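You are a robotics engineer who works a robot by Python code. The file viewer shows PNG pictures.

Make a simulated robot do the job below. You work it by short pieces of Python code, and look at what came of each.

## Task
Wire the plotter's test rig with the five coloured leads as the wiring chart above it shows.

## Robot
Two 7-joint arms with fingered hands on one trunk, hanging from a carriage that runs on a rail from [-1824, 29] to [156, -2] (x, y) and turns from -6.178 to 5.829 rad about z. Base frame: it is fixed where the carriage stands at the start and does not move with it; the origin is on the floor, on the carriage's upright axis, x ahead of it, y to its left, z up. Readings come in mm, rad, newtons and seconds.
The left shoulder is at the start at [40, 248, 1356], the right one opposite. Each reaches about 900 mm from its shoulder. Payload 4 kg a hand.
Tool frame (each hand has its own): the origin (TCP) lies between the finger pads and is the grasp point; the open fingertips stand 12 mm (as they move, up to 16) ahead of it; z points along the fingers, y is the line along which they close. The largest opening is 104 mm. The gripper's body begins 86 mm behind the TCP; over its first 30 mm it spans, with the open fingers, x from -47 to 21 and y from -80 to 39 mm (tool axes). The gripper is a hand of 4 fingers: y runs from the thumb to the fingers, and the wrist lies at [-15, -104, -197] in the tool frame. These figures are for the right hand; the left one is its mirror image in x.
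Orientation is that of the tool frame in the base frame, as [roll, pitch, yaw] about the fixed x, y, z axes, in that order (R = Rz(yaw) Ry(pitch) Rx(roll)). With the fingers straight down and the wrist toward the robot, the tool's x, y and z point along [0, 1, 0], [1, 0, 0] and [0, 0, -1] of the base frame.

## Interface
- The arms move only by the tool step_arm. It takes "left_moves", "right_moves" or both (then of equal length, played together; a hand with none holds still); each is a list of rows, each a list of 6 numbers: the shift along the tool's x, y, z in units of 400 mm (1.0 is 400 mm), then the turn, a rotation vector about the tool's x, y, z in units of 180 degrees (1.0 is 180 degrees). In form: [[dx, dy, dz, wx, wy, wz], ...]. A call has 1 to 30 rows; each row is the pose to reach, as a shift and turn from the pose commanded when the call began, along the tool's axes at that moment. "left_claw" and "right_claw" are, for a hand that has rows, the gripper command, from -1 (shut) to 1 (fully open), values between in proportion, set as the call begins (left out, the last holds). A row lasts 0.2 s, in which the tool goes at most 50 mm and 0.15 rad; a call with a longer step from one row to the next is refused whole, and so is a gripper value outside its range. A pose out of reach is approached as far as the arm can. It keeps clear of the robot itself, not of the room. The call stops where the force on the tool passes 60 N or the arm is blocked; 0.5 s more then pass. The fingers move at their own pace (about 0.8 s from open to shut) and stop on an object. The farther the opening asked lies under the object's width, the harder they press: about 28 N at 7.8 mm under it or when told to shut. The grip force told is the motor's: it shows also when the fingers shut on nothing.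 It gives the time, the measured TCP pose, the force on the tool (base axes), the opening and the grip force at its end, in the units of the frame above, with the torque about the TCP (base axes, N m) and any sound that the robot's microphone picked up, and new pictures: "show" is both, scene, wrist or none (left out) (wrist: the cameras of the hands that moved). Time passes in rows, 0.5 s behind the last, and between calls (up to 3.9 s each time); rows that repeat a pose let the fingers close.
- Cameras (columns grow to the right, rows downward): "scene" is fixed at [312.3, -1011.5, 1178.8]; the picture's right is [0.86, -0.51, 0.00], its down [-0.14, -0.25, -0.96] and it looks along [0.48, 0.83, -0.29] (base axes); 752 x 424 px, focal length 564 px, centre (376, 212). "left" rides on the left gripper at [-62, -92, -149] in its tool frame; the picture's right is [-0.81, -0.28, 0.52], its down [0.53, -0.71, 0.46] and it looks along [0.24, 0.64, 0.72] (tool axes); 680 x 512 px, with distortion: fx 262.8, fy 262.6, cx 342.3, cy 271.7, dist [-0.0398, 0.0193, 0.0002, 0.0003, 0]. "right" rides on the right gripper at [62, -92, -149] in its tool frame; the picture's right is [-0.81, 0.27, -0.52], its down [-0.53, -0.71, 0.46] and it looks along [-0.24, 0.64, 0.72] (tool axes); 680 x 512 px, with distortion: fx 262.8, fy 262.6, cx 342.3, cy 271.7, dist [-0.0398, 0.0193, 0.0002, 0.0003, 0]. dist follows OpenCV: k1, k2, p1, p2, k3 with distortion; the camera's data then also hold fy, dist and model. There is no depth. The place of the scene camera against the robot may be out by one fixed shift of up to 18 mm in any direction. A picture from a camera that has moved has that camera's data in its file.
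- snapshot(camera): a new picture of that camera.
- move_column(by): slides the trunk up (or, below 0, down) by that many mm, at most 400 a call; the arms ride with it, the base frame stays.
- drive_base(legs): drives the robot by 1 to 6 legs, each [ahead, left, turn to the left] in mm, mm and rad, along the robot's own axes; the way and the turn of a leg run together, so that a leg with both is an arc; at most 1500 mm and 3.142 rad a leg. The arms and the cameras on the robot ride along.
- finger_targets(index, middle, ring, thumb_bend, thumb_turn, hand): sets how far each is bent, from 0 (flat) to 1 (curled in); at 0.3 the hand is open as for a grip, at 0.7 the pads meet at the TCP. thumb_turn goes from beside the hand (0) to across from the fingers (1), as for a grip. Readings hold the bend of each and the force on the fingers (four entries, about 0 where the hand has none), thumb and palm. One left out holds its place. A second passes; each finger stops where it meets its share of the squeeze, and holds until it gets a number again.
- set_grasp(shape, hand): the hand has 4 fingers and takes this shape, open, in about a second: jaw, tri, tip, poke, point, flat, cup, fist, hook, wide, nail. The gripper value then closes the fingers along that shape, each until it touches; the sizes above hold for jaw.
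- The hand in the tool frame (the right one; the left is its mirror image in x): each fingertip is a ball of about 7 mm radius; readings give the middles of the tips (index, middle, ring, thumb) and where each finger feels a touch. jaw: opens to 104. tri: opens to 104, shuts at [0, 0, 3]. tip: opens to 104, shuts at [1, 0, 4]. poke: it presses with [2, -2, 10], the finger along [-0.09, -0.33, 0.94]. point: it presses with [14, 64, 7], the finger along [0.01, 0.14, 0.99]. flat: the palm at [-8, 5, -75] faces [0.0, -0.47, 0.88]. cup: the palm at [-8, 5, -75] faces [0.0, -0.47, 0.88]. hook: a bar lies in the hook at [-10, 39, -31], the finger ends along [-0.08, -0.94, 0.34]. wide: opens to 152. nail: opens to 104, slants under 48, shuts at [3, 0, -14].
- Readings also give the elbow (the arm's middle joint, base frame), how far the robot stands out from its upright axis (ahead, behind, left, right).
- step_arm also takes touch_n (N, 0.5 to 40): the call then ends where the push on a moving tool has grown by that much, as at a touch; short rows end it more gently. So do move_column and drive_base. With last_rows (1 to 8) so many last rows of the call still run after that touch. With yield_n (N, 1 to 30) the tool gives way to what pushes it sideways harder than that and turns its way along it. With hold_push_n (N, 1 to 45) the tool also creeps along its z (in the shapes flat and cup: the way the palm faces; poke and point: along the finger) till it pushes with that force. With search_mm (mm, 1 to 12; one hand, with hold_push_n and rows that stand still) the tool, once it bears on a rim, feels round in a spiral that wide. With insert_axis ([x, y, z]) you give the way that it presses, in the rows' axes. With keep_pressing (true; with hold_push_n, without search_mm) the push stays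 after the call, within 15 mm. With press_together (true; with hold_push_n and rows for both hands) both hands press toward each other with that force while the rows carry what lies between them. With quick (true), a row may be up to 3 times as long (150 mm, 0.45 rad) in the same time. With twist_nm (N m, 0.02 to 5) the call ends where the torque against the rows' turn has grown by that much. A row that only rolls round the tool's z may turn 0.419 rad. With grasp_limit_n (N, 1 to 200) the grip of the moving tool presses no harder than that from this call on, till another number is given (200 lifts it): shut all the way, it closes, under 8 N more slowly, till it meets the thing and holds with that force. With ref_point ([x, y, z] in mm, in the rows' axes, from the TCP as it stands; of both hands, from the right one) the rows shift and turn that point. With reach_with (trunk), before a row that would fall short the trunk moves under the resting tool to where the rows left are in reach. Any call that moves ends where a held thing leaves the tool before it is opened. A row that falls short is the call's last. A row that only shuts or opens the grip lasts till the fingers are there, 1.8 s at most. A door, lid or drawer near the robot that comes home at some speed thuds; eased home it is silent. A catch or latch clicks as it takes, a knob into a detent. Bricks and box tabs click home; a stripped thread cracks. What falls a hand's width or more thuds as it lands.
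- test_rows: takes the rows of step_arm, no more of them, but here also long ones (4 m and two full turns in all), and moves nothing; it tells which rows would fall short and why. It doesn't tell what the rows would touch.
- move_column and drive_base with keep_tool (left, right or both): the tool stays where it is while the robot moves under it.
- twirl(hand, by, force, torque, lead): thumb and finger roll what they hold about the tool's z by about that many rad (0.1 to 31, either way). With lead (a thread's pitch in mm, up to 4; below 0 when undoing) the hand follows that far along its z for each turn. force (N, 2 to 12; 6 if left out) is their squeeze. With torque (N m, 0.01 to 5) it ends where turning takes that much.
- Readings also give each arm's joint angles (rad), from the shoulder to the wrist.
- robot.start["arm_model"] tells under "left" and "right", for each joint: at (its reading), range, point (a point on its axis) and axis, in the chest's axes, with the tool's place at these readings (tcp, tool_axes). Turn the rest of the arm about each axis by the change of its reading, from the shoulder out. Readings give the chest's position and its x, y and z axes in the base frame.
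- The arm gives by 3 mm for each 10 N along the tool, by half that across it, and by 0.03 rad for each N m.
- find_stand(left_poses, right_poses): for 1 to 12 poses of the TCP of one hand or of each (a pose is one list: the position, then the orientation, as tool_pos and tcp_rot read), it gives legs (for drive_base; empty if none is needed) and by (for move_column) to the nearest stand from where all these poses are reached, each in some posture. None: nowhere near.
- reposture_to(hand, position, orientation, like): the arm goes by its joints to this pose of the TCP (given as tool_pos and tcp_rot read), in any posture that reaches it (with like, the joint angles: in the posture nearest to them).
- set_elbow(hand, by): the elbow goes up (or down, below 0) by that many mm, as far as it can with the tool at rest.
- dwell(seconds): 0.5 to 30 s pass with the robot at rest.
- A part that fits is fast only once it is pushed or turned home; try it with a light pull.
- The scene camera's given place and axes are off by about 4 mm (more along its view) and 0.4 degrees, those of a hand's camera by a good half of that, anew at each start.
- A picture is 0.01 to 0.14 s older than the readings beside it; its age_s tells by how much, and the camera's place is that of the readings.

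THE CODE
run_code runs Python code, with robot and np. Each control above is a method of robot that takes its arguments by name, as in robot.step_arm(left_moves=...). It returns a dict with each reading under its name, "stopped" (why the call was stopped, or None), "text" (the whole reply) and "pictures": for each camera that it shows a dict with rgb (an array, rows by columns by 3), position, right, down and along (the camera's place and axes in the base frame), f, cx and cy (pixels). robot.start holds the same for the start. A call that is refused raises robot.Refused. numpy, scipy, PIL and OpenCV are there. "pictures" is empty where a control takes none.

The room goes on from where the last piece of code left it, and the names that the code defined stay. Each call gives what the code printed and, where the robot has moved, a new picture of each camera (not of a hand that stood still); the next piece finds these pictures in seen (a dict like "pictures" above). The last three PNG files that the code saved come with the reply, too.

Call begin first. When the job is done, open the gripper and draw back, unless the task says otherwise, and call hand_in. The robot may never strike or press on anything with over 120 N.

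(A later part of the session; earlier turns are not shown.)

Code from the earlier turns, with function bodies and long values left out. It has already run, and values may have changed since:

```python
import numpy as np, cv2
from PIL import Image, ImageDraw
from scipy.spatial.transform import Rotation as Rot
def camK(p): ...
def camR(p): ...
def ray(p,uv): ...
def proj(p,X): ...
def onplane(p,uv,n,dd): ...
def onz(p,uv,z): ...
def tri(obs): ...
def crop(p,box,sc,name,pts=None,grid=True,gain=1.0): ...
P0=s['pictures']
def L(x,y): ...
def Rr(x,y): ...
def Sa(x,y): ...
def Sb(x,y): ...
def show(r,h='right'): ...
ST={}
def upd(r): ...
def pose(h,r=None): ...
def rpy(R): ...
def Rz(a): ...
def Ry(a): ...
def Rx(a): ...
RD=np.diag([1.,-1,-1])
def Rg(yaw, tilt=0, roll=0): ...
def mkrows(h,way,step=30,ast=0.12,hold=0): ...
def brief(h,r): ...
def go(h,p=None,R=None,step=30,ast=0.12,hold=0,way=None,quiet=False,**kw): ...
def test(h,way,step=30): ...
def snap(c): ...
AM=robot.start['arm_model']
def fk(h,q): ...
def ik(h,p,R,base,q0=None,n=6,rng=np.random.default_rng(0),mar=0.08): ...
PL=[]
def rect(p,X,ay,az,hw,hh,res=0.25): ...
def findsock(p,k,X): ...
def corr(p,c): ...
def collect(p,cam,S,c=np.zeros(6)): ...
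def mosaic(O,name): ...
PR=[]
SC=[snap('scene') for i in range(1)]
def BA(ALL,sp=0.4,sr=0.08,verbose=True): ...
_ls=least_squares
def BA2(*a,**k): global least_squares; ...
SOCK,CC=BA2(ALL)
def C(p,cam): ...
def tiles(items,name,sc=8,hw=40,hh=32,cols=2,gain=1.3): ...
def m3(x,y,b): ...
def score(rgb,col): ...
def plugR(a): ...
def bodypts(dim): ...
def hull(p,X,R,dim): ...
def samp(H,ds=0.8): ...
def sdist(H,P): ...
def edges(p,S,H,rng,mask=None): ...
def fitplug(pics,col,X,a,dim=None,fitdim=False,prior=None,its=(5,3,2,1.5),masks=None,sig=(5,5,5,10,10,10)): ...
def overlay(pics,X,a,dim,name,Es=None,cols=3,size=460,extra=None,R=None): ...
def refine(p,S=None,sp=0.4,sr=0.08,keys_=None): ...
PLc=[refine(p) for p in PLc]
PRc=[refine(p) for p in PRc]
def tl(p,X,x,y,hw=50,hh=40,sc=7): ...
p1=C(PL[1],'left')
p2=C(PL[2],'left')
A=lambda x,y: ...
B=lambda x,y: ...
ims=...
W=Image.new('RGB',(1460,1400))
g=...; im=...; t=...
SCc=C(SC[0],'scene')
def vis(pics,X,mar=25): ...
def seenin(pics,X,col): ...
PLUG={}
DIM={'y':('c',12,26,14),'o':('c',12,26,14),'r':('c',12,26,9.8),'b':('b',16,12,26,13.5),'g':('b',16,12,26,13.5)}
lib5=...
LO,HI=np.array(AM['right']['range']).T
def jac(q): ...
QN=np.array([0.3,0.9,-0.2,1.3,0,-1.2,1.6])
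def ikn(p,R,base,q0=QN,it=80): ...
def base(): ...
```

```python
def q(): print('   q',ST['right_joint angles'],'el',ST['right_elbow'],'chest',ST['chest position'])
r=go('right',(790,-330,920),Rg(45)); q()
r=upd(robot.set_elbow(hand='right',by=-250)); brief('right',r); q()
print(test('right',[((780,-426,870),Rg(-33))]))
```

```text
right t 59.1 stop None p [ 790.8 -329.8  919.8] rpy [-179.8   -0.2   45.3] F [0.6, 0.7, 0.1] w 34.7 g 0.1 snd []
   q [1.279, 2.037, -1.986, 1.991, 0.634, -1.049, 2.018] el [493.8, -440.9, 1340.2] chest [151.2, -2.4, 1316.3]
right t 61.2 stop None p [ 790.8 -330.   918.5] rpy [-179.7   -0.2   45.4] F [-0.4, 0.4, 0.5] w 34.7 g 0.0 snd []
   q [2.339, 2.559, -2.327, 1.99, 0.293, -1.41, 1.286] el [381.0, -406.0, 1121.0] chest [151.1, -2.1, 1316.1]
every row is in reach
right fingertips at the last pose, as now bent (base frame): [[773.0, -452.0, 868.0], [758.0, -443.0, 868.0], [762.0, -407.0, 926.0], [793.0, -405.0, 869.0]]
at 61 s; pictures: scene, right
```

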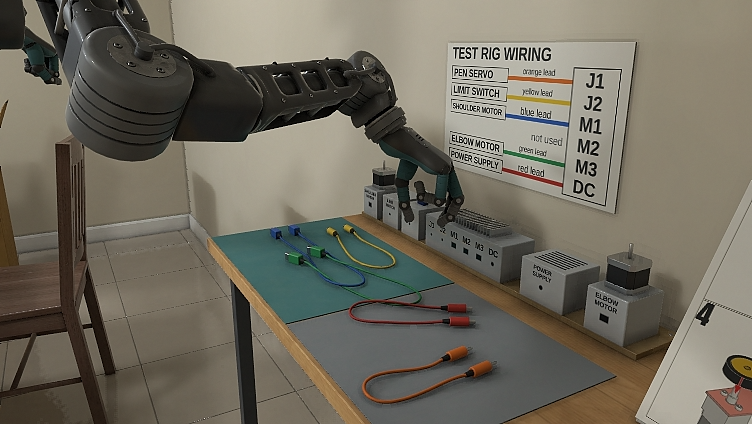

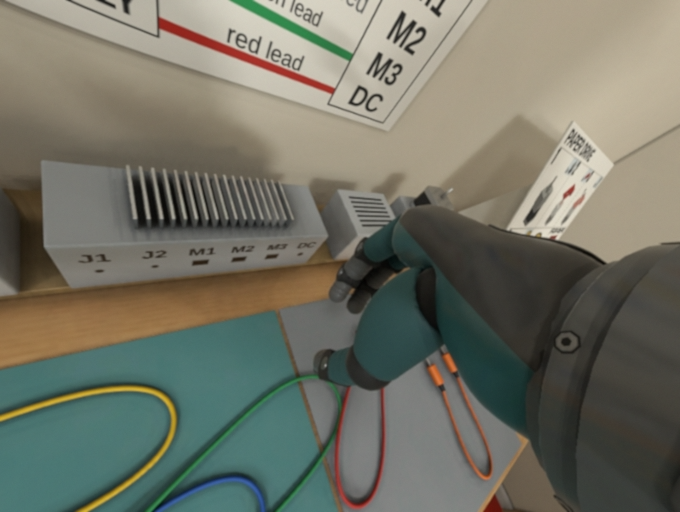

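```python
r=go('right',(740,-330,1010),Rg(20)); q()
def jpath(q0,q1,b=None):
    b=b or base(); B=Rz(b[2]); o=np.array([b[0],b[1],b[3]])
    for t in np.linspace(0,1,7):
        a,R,J,pts=jac(np.array(q0)*(1-t)+np.array(q1)*t); print('  ',round(t,2),(B@a+o).round(),(B@pts[3]+o).round(),(B@pts[5]+o).round())
e,qq,m,el=ikn((760,-400,980),Rg(10),base()); print(e,qq,m,el); jpath(ST['right_joint angles'],qq)
```

```text
right t 62.5 stop None p [ 738.2 -327.7 1010.8] rpy [179.5   0.1  20. ] F [-0.2, 0.3, 0.0] w 34.7 g 0.0 snd []
   q [2.046, 2.375, -2.115, 2.211, 0.557, -1.834, 1.85] el [407.7, -451.5, 1204.9] chest [151.2, -2.4, 1316.0]
1.7053025658242404e-13 [-0.81  0.64  0.99  1.98  0.35 -1.84  1.66] 0.1622100355212417 [ 396.25 -414.78 1135.14]
   0.0 [ 737. -333. 1011.] [ 404. -449. 1203.] [ 687. -238. 1208.]
   0.17 [ 833. -335. 1169.] [ 478. -449. 1315.] [ 724. -196. 1307.]
   0.33 [ 891. -199. 1230.] [ 565. -396. 1350.] [ 733.  -86. 1341.]
   0.5 [ 892.  -71. 1196.] [ 619. -341. 1301.] [ 723.   -4. 1326.]
   0.67 [ 875.  -44. 1118.] [ 608. -325. 1208.] [ 733.   -4. 1286.]
   0.83 [ 850. -157. 1024.] [ 526. -358. 1134.] [ 757. -105. 1220.]
   1.0 [ 760. -400.  980.] [ 396. -415. 1135.] [ 727. -300. 1177.]
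at 62 s; pictures: scene, right
```

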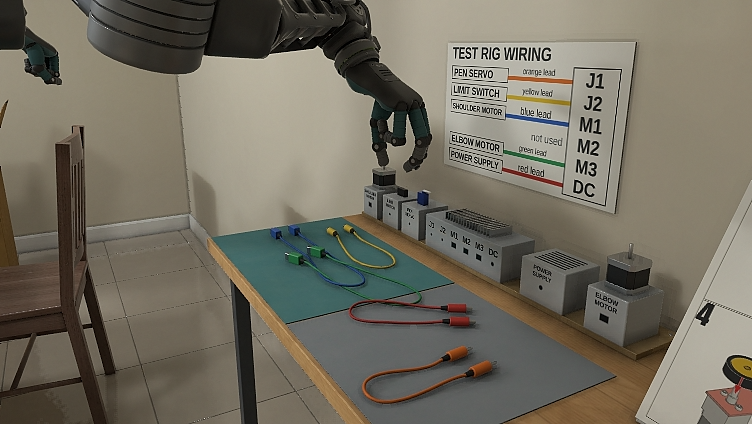

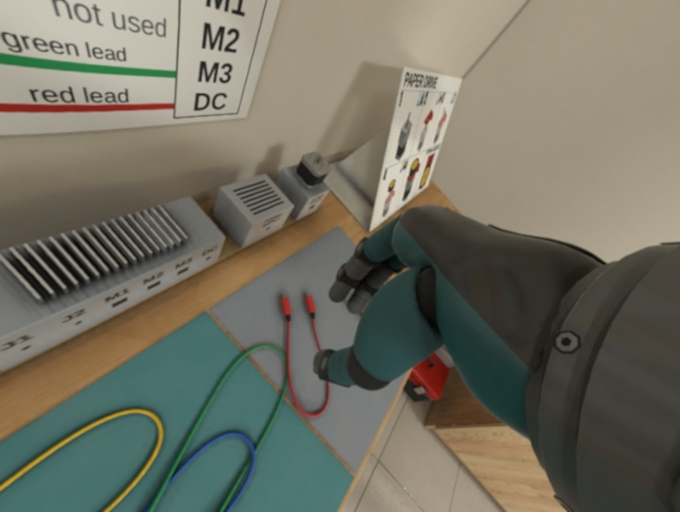

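```python
r=go('right',(830,-100,960),Rg(60)); q()
r=upd(robot.set_elbow(hand='right',by=60)); q()
```

```text
right t 64.8 stop None p [ 831.3 -100.8  960.7] rpy [179.7   0.1  59.9] F [0.4, -0.3, 0.9] w 34.7 g 0.1 snd []
   q [1.74, 1.595, -2.197, 2.004, 0.716, -1.368, 1.986] el [606.8, -353.7, 1302.9] chest [152.1, -2.1, 1318.0]
   q [1.738, 1.588, -2.211, 1.997, 0.709, -1.356, 1.997] el [603.9, -355.0, 1308.8] chest [151.5, -3.5, 1323.5]
at 69 s; pictures: scene, right
```

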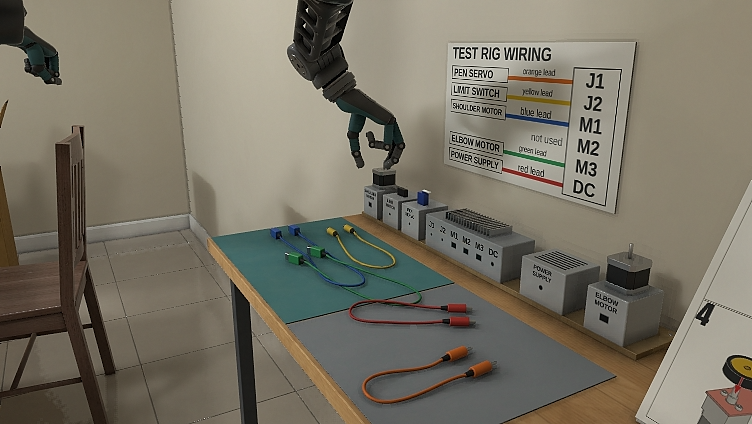

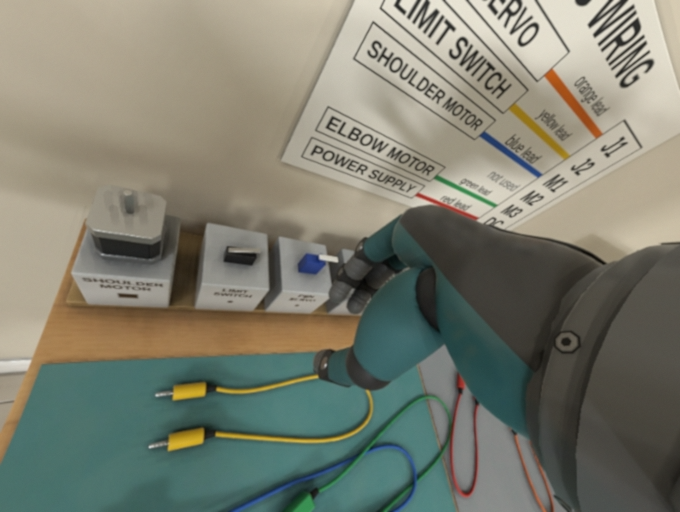

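```python
e,qq,m,el=ikn((810,-130,960),Rg(60),base(),q0=[0,1.3,-0.45,2.0,0.6,-1.5,2.0],it=14); print(e,qq,m,el); jpath(ST['right_joint angles'],qq)
```

```text
1.3923737144427707e-13 [ 0.14  1.73 -0.74  2.08  0.74 -1.24  2.12] 0.43197469360282215 [ 602.58 -359.83 1357.5 ]
   0.0 [ 831. -105.  960.] [ 606. -358. 1309.] [ 733.  -66. 1157.]
   0.17 [ 824. -114.  954.] [ 601. -364. 1310.] [ 729.  -75. 1153.]
   0.33 [ 819. -124.  952.] [ 596. -369. 1316.] [ 725.  -85. 1151.]
   0.5 [ 816. -133.  953.] [ 594. -372. 1325.] [ 723.  -93. 1152.]
   0.67 [ 815. -138.  956.] [ 594. -372. 1336.] [ 720.  -97. 1154.]
   0.83 [ 813. -138.  959.] [ 597. -368. 1347.] [ 717.  -97. 1156.]
   1.0 [ 810. -130.  960.] [ 603. -360. 1358.] [ 712.  -91. 1157.]
at 69 s; pictures: none, as the robot has not moved
```

```python
r=upd(robot.reposture_to(hand='right',position=[810,-130,960],orientation=rpy(Rg(60)),like=qq.tolist())); brief('right',r); q()
r=upd(robot.set_elbow(hand='right',by=-230)); q()
print(test('right',[((780,-426,900),Rg(-33))]))
```

```text
right t 72.6 stop None p [ 809.3 -130.9  959.9] rpy [179.9   0.2  59.9] F [0.3, 0.7, -0.2] w 34.7 g 0.1 snd []
   q [1.698, 1.707, -2.178, 2.082, 0.656, -1.365, 1.969] el [582.9, -380.5, 1301.0] chest [151.5, -3.5, 1323.5]
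   q [2.135, 1.778, -2.569, 2.075, 0.6, -1.414, 1.897] el [568.2, -388.5, 1279.0] chest [150.3, -2.0, 1328.8]
every row is in reach
right fingertips at the last pose, as now bent (base frame): [[775.0, -451.0, 895.0], [760.0, -441.0, 895.0], [764.0, -405.0, 954.0], [795.0, -403.0, 896.0]]
at 74 s; pictures: scene, right
```

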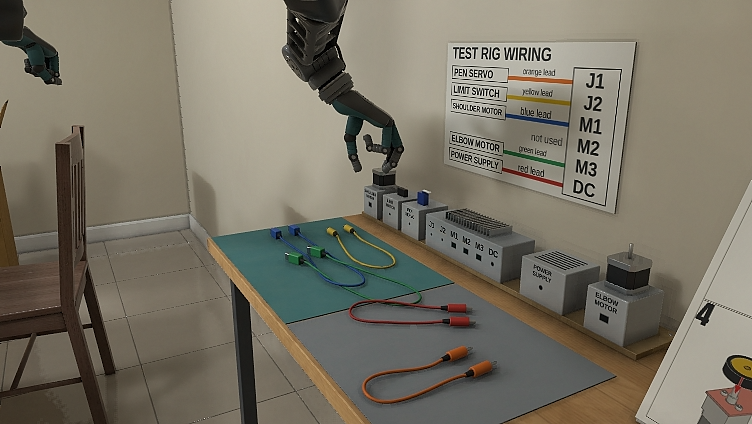

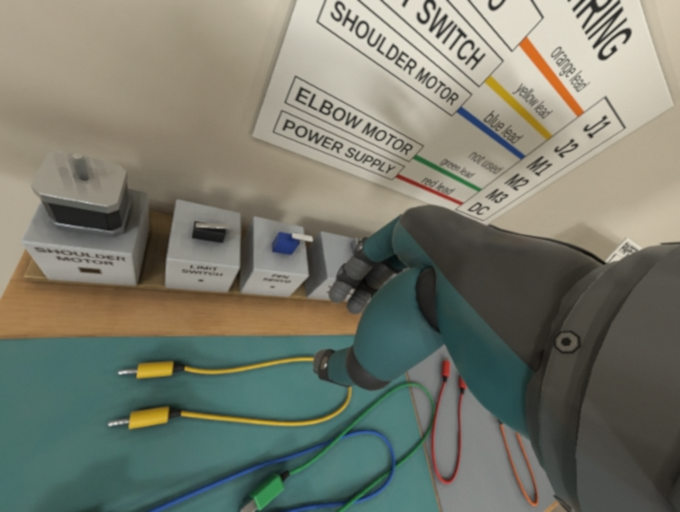

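```python
r=go('right',(850,40,960),Rg(80)); q()
r=upd(robot.set_elbow(hand='right',by=-200)); q(); print(r['text'][:300])
```

```text
right t 76.8 stop None p [850.8  41.1 961.1] rpy [179.9  -0.5  79.9] F [0.3, -0.2, 0.1] w 34.7 g 0.0 snd []
   q [1.698, 1.246, -2.166, 1.833, 0.78, -1.203, 1.876] el [662.4, -259.5, 1319.3] chest [151.4, -2.2, 1318.9]
   q [0.19, 0.906, -0.246, 1.831, 0.312, -1.55, 1.295] el [585.6, -269.5, 1124.7] chest [151.1, -1.9, 1319.2]
time_s: 79.7
left_tool_pos: [317.5, 461.7, 1075.3]
left_tcp_rot: [-3.141, 0.001, 2.374]
left_force: [1.0, 0.1, 0.4]
left_wrist_torque: [-0.03, -0.02, 0.02]
left_grip_width: 0.0
left_grip_force: 0.0
left_shape: fist
left_bend: [1.0, 1.0, 1.0, 0.86, 0.85]
left_finger forces: [0.0, 0.0, 0.0, 0.0, 0.0,
at 80 s; pictures: scene, right
```

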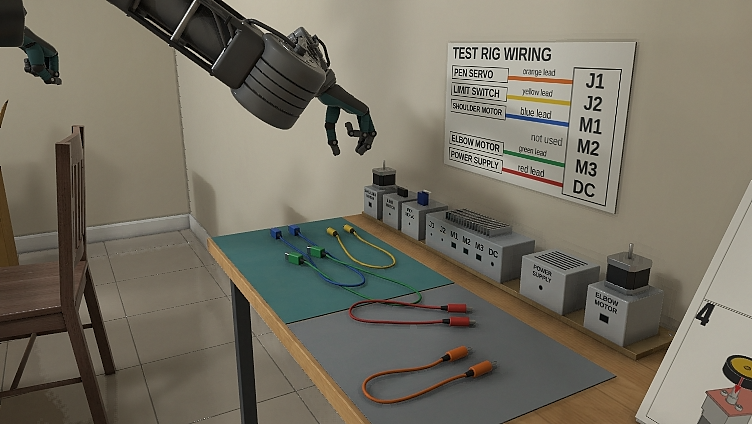

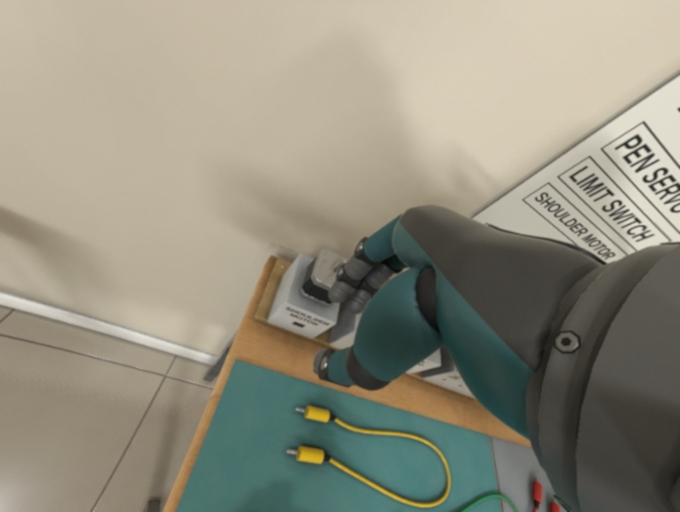

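```python
def claw(w): return w/52-1
XF=15.0
def grasp_pose(X,a,z=None,xf=None):
    R=Rg(a[0]); p=np.array(X)-R[:,0]*(XF if xf is None else xf); p[2]=z; return p,R
X,a,dim=PLUG['r1']
pg,R_=grasp_pose(X,a,840)
r=go('right',(780,-330,920),Rg(10),claw=claw(25)); q()
r=go('right',pg+[0,0,30],R_); q()
r=go('right',pg,R_,hold=2,step=15); q(); print(r['right_fingertips'])
def look(ref=True):
    p=C(snap('right'),'right'); s=C(snap('scene'),'scene'); return p,s
p,sc=look()
X2,a2,_,Es,e=fitplug([p,sc],'r',X,a); print(X2,a2,e); overlay([p,sc],X2,a2,DIM['r'],'a.png',Es)
```

```text
right t 82.8 stop None p [ 778.  -329.2  920.6] rpy [179.9  -0.2   9.6] F [-0.5, 0.2, -0.1] w 23.1 g 0.0 snd []
   q [-0.651, 0.693, 0.688, 1.894, 0.269, -1.836, 1.843] el [430.9, -391.6, 1119.4] chest [151.5, -2.9, 1319.0]
right t 84.7 stop None p [ 777.2 -423.6  870.6] rpy [179.9   0.2 -32.9] F [-0.3, 0.0, -0.7] w 23.1 g 0.0 snd []
   q [-0.391, 0.698, 0.745, 1.382, 0.25, -1.96, 2.164] el [471.8, -349.5, 1093.8] chest [151.5, -3.6, 1319.3]
right t 85.7 stop None p [ 779.1 -425.   840.1] rpy [179.9  -0.2 -32.9] F [0.28, 0.29, -0.02] w 23.1 g 0.0 snd []
   q [-0.353, 0.684, 0.698, 1.302, 0.222, -1.881, 2.18] el [476.0, -341.6, 1086.1] chest [151.5, -3.5, 1319.4]
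[[9.0, 20.0, 5.2], [-9.1, 19.5, 4.5], [-25.8, -6.9, -55.4], [0.2, -19.6, 3.0]]
[ 790.49 -433.35  810.48] [-33.48  -0.33  -0.2 ] [0.19, 0.22]
at 86 s; pictures: scene, right, a.png
```

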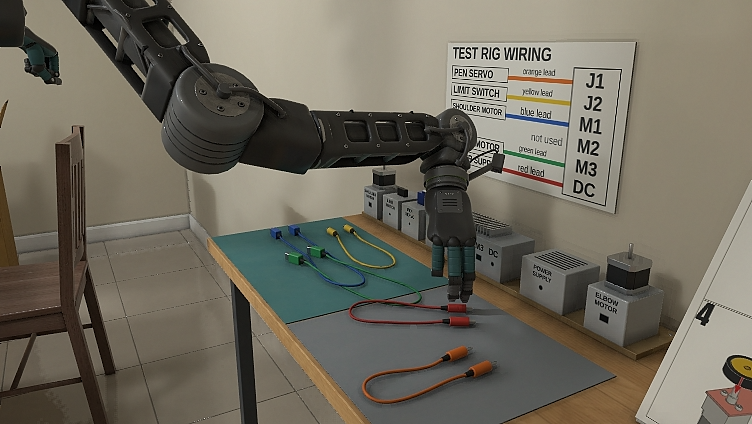

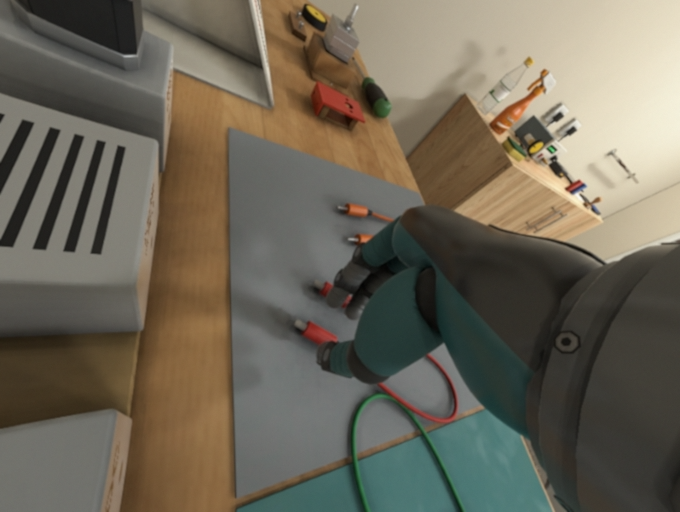

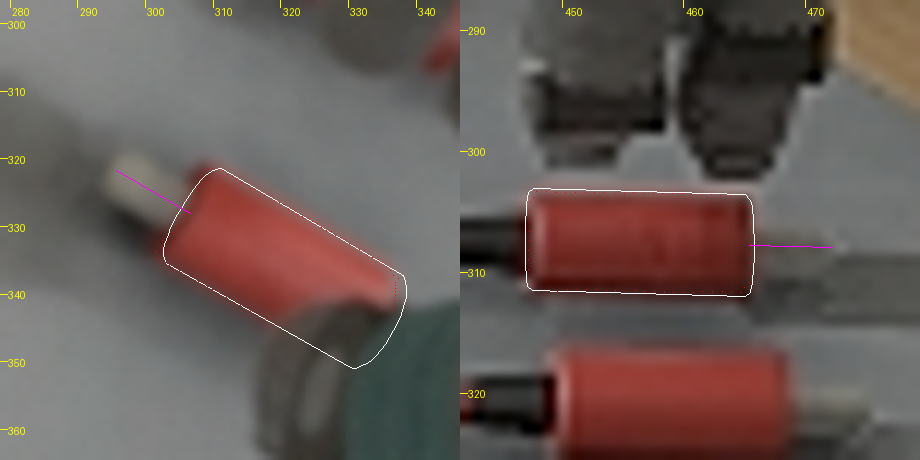

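```python
XF=14.0
Xm=(X+X2)/2
pg,R_=grasp_pose(Xm,(-33.2,),822)
r=go('right',pg,R_,hold=1,step=10)
r=go('right',pose('right')[0]+[0,0,-10],step=1.5,touch_n=2.0); print(r['right_fingertips'],r['right_finger forces'])
print(r['text'][:200])
r=upd(robot.dwell(seconds=0.5)); brief('right',r)
```

```text
right t 86.5 stop None p [ 780.4 -425.1  820.9] rpy [179.9  -0.3 -33.2] F [1.0, 0.9, -0.1] w 23.1 g 0.0 snd []
right t 88.5 stop stopped in row 7 (right hand): the force on the tool changed by as much as was asked; the commanded pose now lies on the row's line, as far along as the tool got p [ 780.5 -425.1  814.8] rpy [179.9  -0.3 -33.3] F [-0.1, -0.4, 1.2] w 24.4 g 0.1 snd []
[[7.6, 21.1, 4.7], [-9.1, 19.5, 4.5], [-25.8, -6.9, -55.4], [0.2, -19.6, 3.0]] [0.0, 0.0, 0.0, 0.1, 0.7, 0.0]
time_s: 88.5
left_tool_pos: [318.0, 461.3, 1075.1]
left_tcp_rot: [-3.141, 0.001, 2.374]
left_force: [0.7, -0.5, 0.2]
left_wrist_torque: [0.04, -0.04, 0.0]
left_grip_width: 0.0
left_grip_force: 0.0
lef
right t 89.0 stop None p [ 779.2 -426.   815.9] rpy [179.9  -0.3 -33.2] F [0.08, 0.16, -0.05] w 28.4 g 0.1 snd []
at 89 s; pictures: scene, right
```

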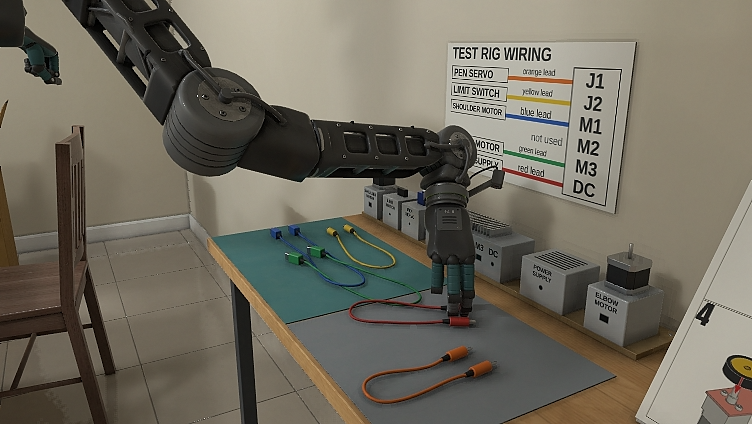

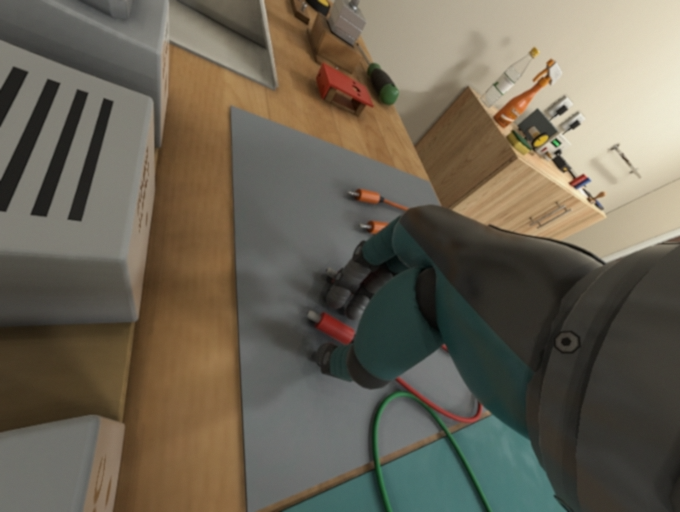

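```python
def fing(r=None):
    r=r or ST; print('   tips',r['right_fingertips'],'ff',r['right_finger forces'],'Tq',r['right_wrist_torque'],[ (k,v) for k,v in r.items() if k.startswith('right') and 'touch' in k])
def still(n=4,**kw):
    if 'claw' in kw: kw['right_claw']=kw.pop('claw')
    r=upd(robot.step_arm(right_moves=[[0]*6]*n,**kw)); brief('right',r); return r
def rel(d,step=10,hold=0,**kw):
    return go('right',pose('right')[0]+np.array(d,float),step=step,hold=hold,**kw)
r=still(6,claw=-1,grasp_limit_n=15); fing(r)
r=rel((0,0,23),step=6,hold=2); fing(r)
print(r['text'])
p,sc=look(); pt,Rt=pose('right')
X2,a2,_,Es,e=fitplug([p,sc],'r',pt+Rt@[14,0,5],(-33,0,0)); print(X2,a2,e,'in tool',Rt.T@(X2-pt)); overlay([p,sc],X2,a2,DIM['r'],'a.png',Es,size=600)
```

```text
right t 91.1 stop None p [ 779.2 -425.9  816.1] rpy [179.9  -0.3 -33.3] F [-0.16, 0.16, 0.95] w 6.1 g 15.7 snd []
   tips [[8.8, 10.3, 4.4], [-8.6, 10.3, 3.9], [-24.5, -6.7, -65.3], [0.3, -11.0, 2.4]] ff [6.6, 6.7, 0.1, 0.1, 14.0, 0.0] Tq [0.04, 0.0, -0.03] [('right_touch', [[8.8, 6.9, 6.5], [-8.9, 6.5, 5.0], None, [0.8, -6.1, 4.0]])]
right t 92.4 stop None p [ 780.1 -426.1  838.4] rpy [180.    0.1 -33.3] F [0.18, 0.12, 0.22] w 6.0 g 15.1 snd []
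   tips [[8.8, 10.3, 4.4], [-8.6, 10.3, 3.9], [-24.5, -5.3, -65.0], [0.3, -11.0, 2.4]] ff [6.5, 6.4, 0.0, 0.1, 13.6, 0.0] Tq [-0.01, -0.01, 0.03] [('right_touch', [[7.2, 6.2, 6.5], [-9.3, 4.7, 4.5], None, [-0.1, -6.1, 4.2]])]
time_s: 92.4
left_tool_pos: [318.0, 461.3, 1075.1]
left_tcp_rot: [-3.141, 0.001, 2.374]
left_force: [-0.1, 0.0, -0.2]
left_mean force: [0.06, -0.49, 0.17]
left_wrist_torque: [0.0, 0.02, -0.01]
left_grip_width: 0.0
left_grip_force: 0.1
left_shape: fist
left_bend: [1.0, 1.0, 1.0, 0.86, 0.85]
left_finger forces: [0.0, 0.0, 0.1, 0.1, 0.0, 0.0]
left_fingertips: [[-4.9, -4.6, -57.5], [9.9, -7.5, -58.3], [25.1, -8.8, -64.1], [-20.3, 17.8, -19.4]]
left_joint angles: [1.4, 1.166, -1.553, 2.374, 0.806, -1.314, 1.304]
left_elbow: [-101.9, 507.3, 1294.2]
right_tool_pos: [780.1, -426.1, 838.4]
right_tcp_rot: [3.141, 0.002, -0.581]
right_force: [-0.6, 0.5, 0.3]
right_mean force: [0.18, 0.12, 0.22]
right_wrist_torque: [-0.01, -0.01, 0.03]
right_grip_width: 6.0
right_grip_force: 15.1
right_shape: tri
right_bend: [0.67, 0.68, 1.0, 0.67, 1.0]
right_finger forces: [6.5, 6.4, 0.0, 0.1, 13.6, 0.0]
right_fingertips: [[8.8, 10.3, 4.4], [-8.6, 10.3, 3.9], [-24.5, -5.3, -65.0], [0.3, -11.0, 2.4]]
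right_touch: [[7.2, 6.2, 6.5], [-9.3, 4.7, 4.5], -, [-0.1, -6.1, 4.2]]
right_joint angles: [-0.342, 0.681, 0.705, 1.288, 0.215, -1.883, 2.171]
right_elbow: [476.1, -339.5, 1083.6]
right joints allow a turn about the tool's z of: [1.222, -2.094]
trunk travel left (down, up): [-442.0, 321.0]
robot x, y, heading: [152.7, 0.1, 0.801]
stands out: [494.0, 100.0, 598.0, 806.0]
chest position: [151.5, -3.5, 1319.4]
chest axes: [[0.6927, 0.7212, 0.0], [-0.7212, 0.6927, 0.0], [0.0, 0.0, 1.0]]
[ 789.75 -432.55  830.56] [-31.28   0.25   0.11] [0.18, 0.62] in tool [11.63  0.09  7.82]
at 92 s; pictures: scene, right, a.png
```

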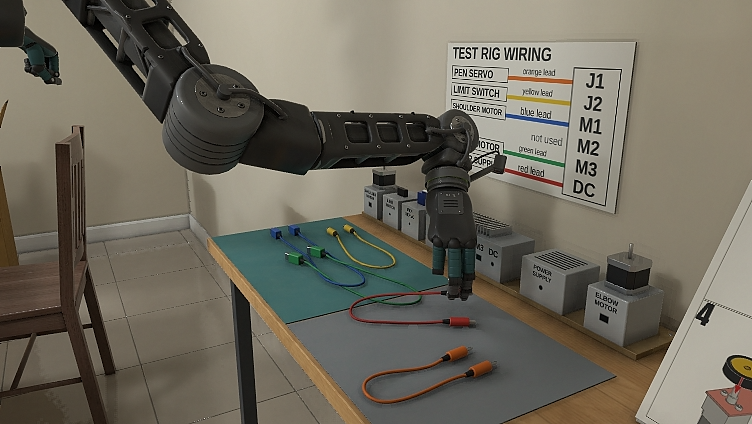

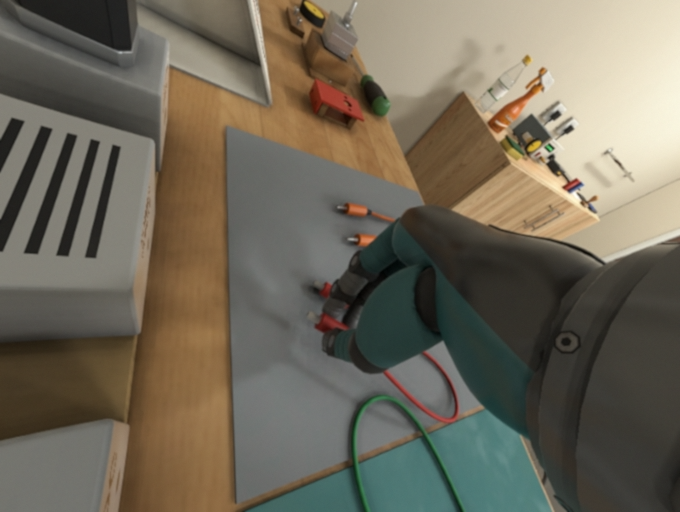

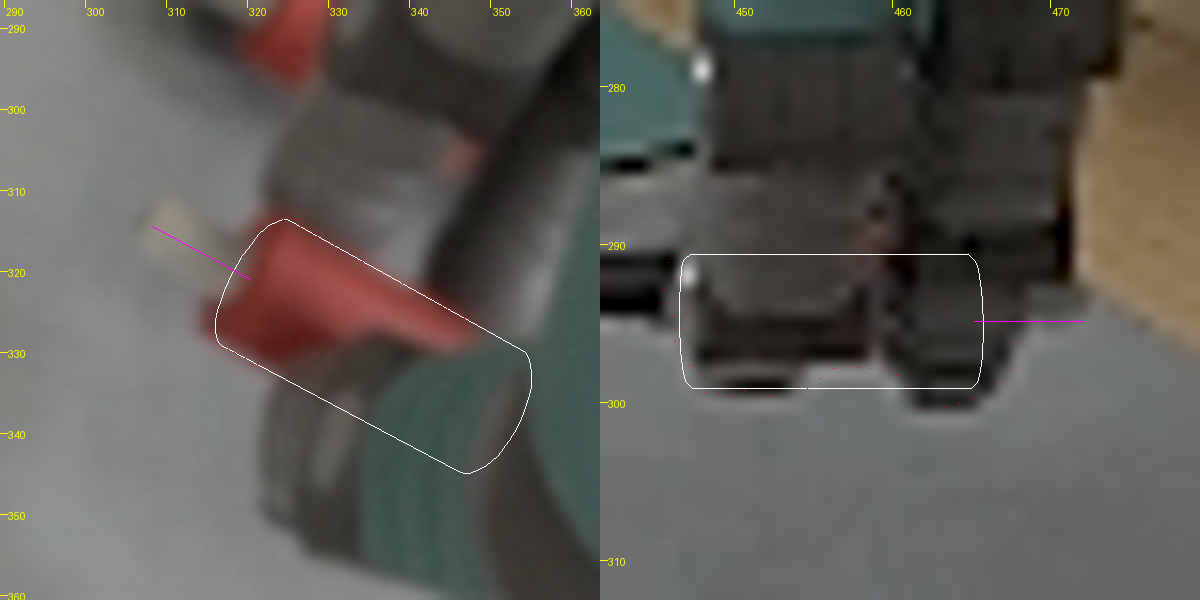

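```python
YAW=-0.86; NX=Rz(YAW)[:,0]; NY=Rz(YAW)[:,1]
def inhand(p,col,h0,pitch=0,name='a.png',extra_pics=(),sig=(3,0.25,2,1,2,0.1),its=(3,2,1.5)):
    pt,Rt=p['tool']; Rp=Rt@RD@Ry(-pitch)
    e_=Rot.from_matrix(Rp).as_euler('ZYX',degrees=True); a=np.array([e_[0],-e_[1],e_[2]])
    def prior(x):
        hh=Rt.T@(x[:3]-pt); return (hh-h0)/np.array(sig[:3])*2
    X2,a2,_,Es,e=fitplug([p],col,pt+Rt@h0,a,prior=prior,its=its,sig=(50,50,50)+tuple(sig[3:]))
    h=Rt.T@(X2-pt); d=Rt.T@plugR(a2)[:,0]
    print('in tool',h,'dir deg y,z',np.degrees(d[1:]),e)
    overlay([p]+list(extra_pics),X2,a2,DIM[col],name,Es+[np.zeros((0,2))]*len(extra_pics),size=600)
    return h,d
def pre_pose(k,h,gap,col,R=None):
    R=Rg(YAW) if R is None else R
    return SOCK[k]-NX*(gap+DIM[col][-1])-R@np.array(h),R
h=np.array([14,0,6.])
pp,R_=pre_pose('DC',h,25,'r'); print(pp)
r=go('right',way=[(pose('right')[0]+[0,0,10],None),(pp,R_)],step=15,ast=0.08,hold=2); fing(); q()
p,sc=look()
h,d=inhand(p,'r',np.array([14,0,6.]),extra_pics=[sc])
```

```text
[ 842.86 -372.11  843.28]
right t 94.7 stop None p [ 842.1 -370.9  842.4] rpy [-180.    -0.2   -0.9] F [0.23, 0.05, 0.13] w 5.1 g 15.2 snd []
   tips [[8.8, 10.3, 4.4], [-8.6, 10.3, 3.9], [-25.4, -3.9, -66.8], [0.3, -11.0, 2.4]] ff [6.1, 6.1, 0.0, 0.1, 13.2, 0.0] Tq [0.01, -0.04, 0.01] [('right_touch', [[7.5, 5.7, 5.9], [-8.6, 5.2, 5.6], None, [-0.4, -5.2, 4.8]])]
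   q [-0.36, 0.764, 0.518, 1.382, 0.223, -1.663, 1.892] el [489.2, -347.6, 1098.0] chest [151.6, -3.4, 1319.3]
in tool [11.7  -0.07  8.18] dir deg y,z [0.03 0.07] [0.32]
at 95 s; pictures: scene, right, a.png
```

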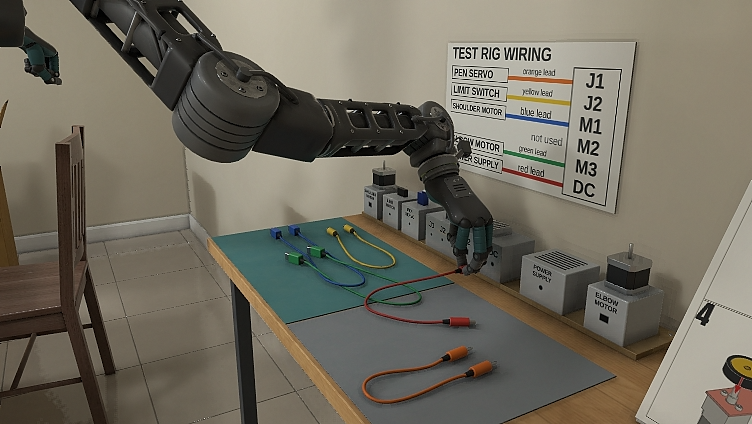

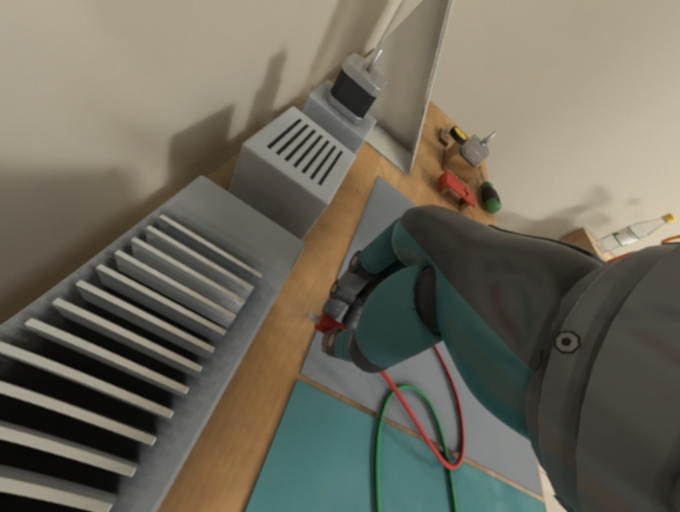

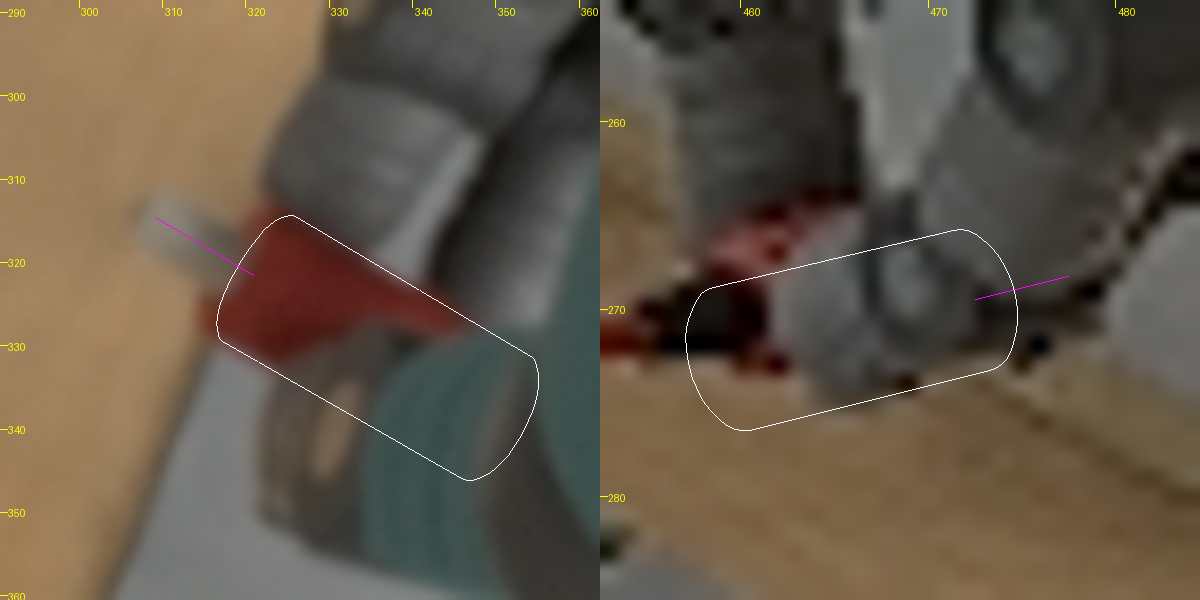

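```python
pt,Rt=p['tool']
print(Rt.T@(p['position']-pt), Rt.T@(snap('right')['position']-pt))
tips=np.array(ST['right_fingertips'])[[0,1,3]]
W=Image.new('RGB',(1400,1400))
for i,hh in enumerate([(14,0,6),(13.5,-1,5)]):
    W.paste(overlay([p,sc],pt+Rt@np.array(hh),None,DIM['r'],None,size=700,R=Rt,extra=pt+tips@Rt.T),(0,700*i))
W.save('a.png')
```

```text
[  62.88  -89.63 -149.19] [  62.51  -93.53 -149.8 ]
at 95 s; pictures: a.png
```

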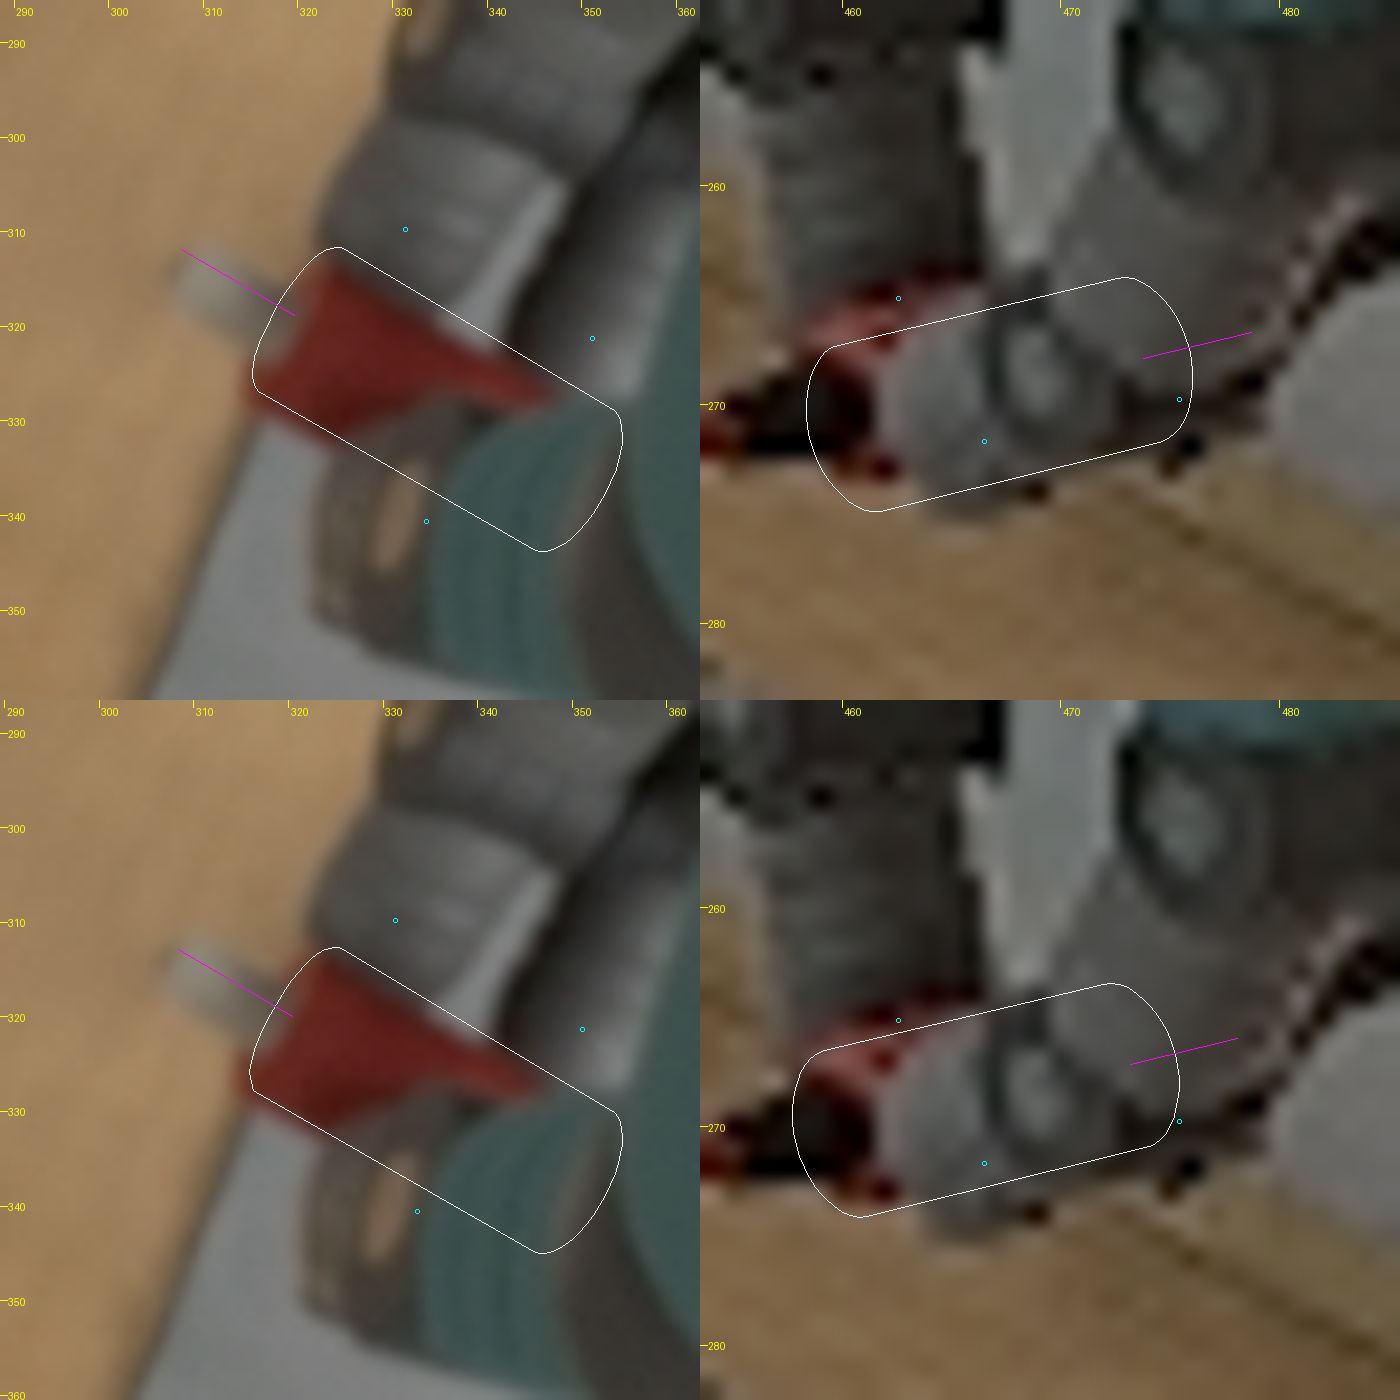

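```python
def relcam(p):
    pt,Rt=p['tool']; return Rt.T@(p['position']-pt),Rt.T@camR(p)
for p_ in PR:
    a_,b_=relcam(p_); print(a_,np.degrees(Rot.from_matrix(b_@relcam(PR[0])[1].T).as_rotvec()))
r=robot.snapshot(camera='right'); print([k for k in r]); print(r['text'][:600]); print(r['pictures']['right']['position'], snap('right')['position'], ST['right_tool_pos'])
r=upd(robot.dwell(seconds=0.5)); brief('right',r); print(snap('right')['position'])
r=upd(robot.dwell(seconds=0.5)); brief('right',r); print(snap('right')['position'])
```

```text
[  62.46  -92.67 -149.32] [0. 0. 0.]
[  62.25  -91.37 -148.92] [ 0.11  0.07 -0.05]
[  63.77  -92.24 -151.36] [-0.22 -0.17 -0.  ]
[  61.65  -92.19 -149.69] [ 0.09 -0.05 -0.06]
[  61.62  -91.46 -148.64] [-0.01 -0.01  0.04]
[  63.21  -92.39 -149.19] [ 0.02 -0.14 -0.11]
[  62.46  -94.09 -148.75] [-0.   -0.02  0.05]
[  63.15  -92.17 -150.01] [ 0.15 -0.18 -0.09]
[  62.71  -92.42 -148.29] [ 0.08 -0.07  0.05]
['stopped', 'text', 'taken', 'pictures']
taken
[ 905.4 -278.4  992.5] [ 905.4 -278.4  992.5] [842.1, -370.9, 842.4]
right t 95.2 stop None p [ 841.9 -371.2  842.5] rpy [180.   -0.3  -0.9] F [0.11, -0.1, -0.45] w 5.1 g 15.0 snd []
[ 905.2 -278.8  992.6]
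right t 95.7 stop None p [ 841.8 -371.2  842.4] rpy [180.   -0.3  -0.9] F [-0.18, 0.12, -0.26] w 5.1 g 15.1 snd []
[ 905.2 -278.8  992.5]
at 96 s; pictures: scene
```

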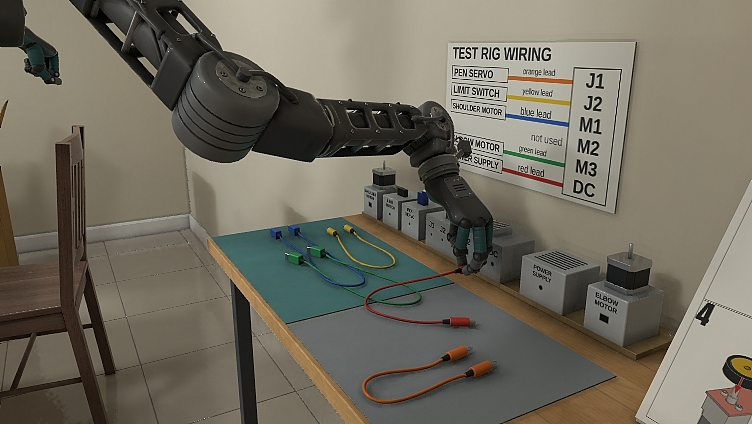

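```python
rels=[relcam(p_) for p_ in PR]
CT=np.array([62.2,-92.1,-149.1]); CR=Rot.from_matrix([b for a_,b in rels]).mean().as_matrix()
def fuse(p):
    pt,Rt=p['tool']; R2=camR(p)@CR.T; Rm=Rot.from_matrix([Rt,R2]).mean().as_matrix()
    pm=(pt+(p['position']-Rm@CT))/2
    q_=dict(p); q_['tool']=(pm,Rm); q_['position']=pm+Rm@CT; q_['right'],q_['down'],q_['along']=(Rm@CR).T
    return C(q_,'right')
def look():
    return fuse(snap('right')),C(snap('scene'),'scene')
_edges=edges
def edges(p,S,H,rng,mask=None):
    E=_edges(p,S,H,rng,mask)
    if 'skip' in p and len(E):
        for c,rad in p['skip']: E=E[np.linalg.norm(E-c,axis=1)>rad]
    return E
def inhand(p,col,h0,pitch=0,name='a.png',extra_pics=(),sig=(3,0.25,2,1,2,0.1),its=(3,2,1.5)):
    pt,Rt=p['tool']; Rp=Rt@RD@Ry(-pitch); h0=np.array(h0,float)
    e_=Rot.from_matrix(Rp).as_euler('ZYX',degrees=True); a=np.array([e_[0],-e_[1],e_[2]])
    p['skip']=[(proj(p,pt+Rt@(h0+[2,0,0])),6.0 if col in 'ryo' else 9),(proj(p,pt+Rt@np.array([0.3,-11,-3])),11)]
    def prior(x):
        hh=Rt.T@(x[:3]-pt); return (hh-h0)/np.array(sig[:3])*2
    X2,a2,_,Es,e=fitplug([p],col,pt+Rt@h0,a,prior=prior,its=its,sig=(50,50,50)+tuple(sig[3:]))
    h=Rt.T@(X2-pt); d=Rt.T@plugR(a2)[:,0]
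    print('in tool',h,'dir deg y,z',np.degrees(d[1:]),e)
    overlay([p]+list(extra_pics),X2,a2,DIM[col],name,Es+[np.zeros((0,2))]*len(extra_pics),size=600)
    return h,d
p,sc=look(); print(p['tool'][0])
h,d=inhand(p,'r',np.array([14,-0.4,6.]),extra_pics=[sc])
```

```text
[ 842.06 -370.55  842.74]
in tool [14.   -0.4   6.32] dir deg y,z [-0.05  0.12] [0.32]
at 96 s; pictures: a.png
```

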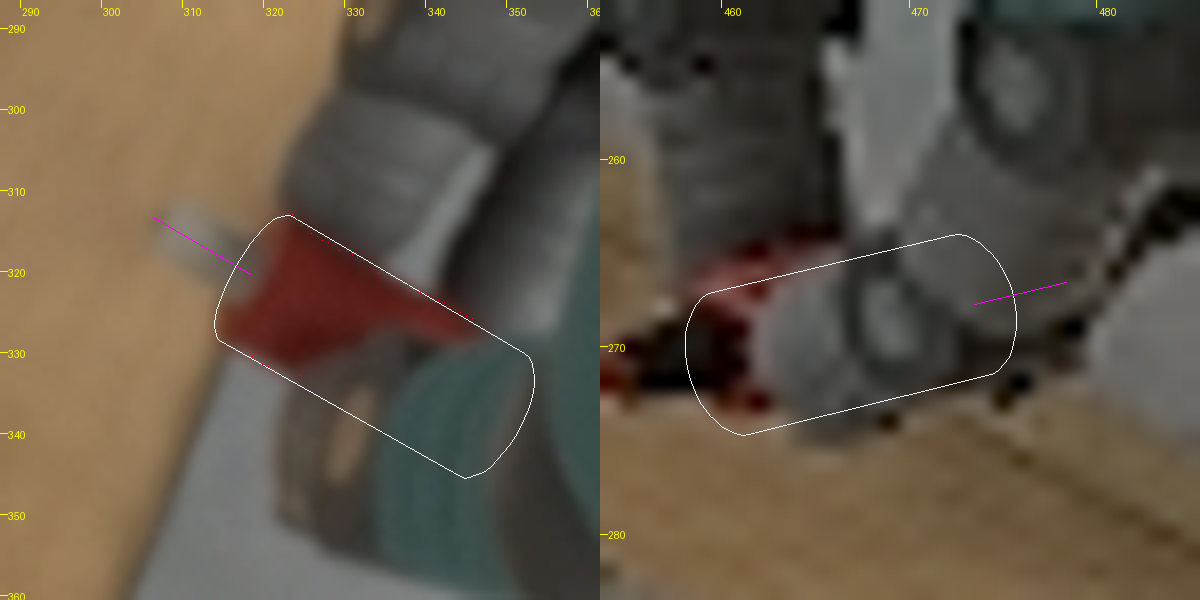

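```python
def tp():
    return fuse(snap('right'))['tool']
def goto(p_,R_=None,step=10,hold=2,**kw):
    pf,Rf=tp(); p0,R0=pose('right')
    return go('right',np.array(p_)+(p0-pf),None if R_ is None else R_@Rf.T@R0,step=step,hold=hold,**kw)
def where(k,h,col):
    pf,Rf=tp(); tip=pf+Rf@(np.array(h)+[DIM[col][-1],0,0])-SOCK[k]; v=np.array([tip@NX,tip@NY,tip[2]]); print('   tip vs socket (depth,left,up)',v); return v
h=np.array([14,-1.0,5.4])
pp,R_=pre_pose('DC',h,3,'r')
r=goto(pp,R_); where('DC',h,'r')
r=rel(NX*9,step=1,touch_n=3); where('DC',h,'r'); fing()
```

```text
right t 97.0 stop None p [ 865.2 -374.5  843.4] rpy [-179.9   -0.3   -0.9] F [0.25, 0.5, -0.23] w 5.1 g 14.9 snd []
   tip vs socket (depth,left,up) [-2.46 -0.95  0.32]
right t 99.1 stop stopped in row 8 (right hand): the force on the tool changed by as much as was asked; the commanded pose now lies on the row's line, as far along as the tool got p [ 870.5 -375.2  842.5] rpy [180.   -0.3  -0.9] F [-1.2, -0.5, 1.2] w 5.3 g 15.1 snd []
   tip vs socket (depth,left,up) [ 2.79 -1.36 -0.64]
   tips [[8.0, 9.2, 3.5], [-9.1, 9.0, 3.4], [-25.4, -3.9, -66.8], [0.3, -11.0, 2.4]] ff [7.1, 6.1, 0.0, 0.1, 13.8, 0.1] Tq [0.02, 0.02, 0.02] [('right_touch', [[7.6, 4.8, 5.0], [-9.3, 5.1, 5.0], None, [0.2, -6.3, 5.7]])]
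at 99 s; pictures: scene, right
```

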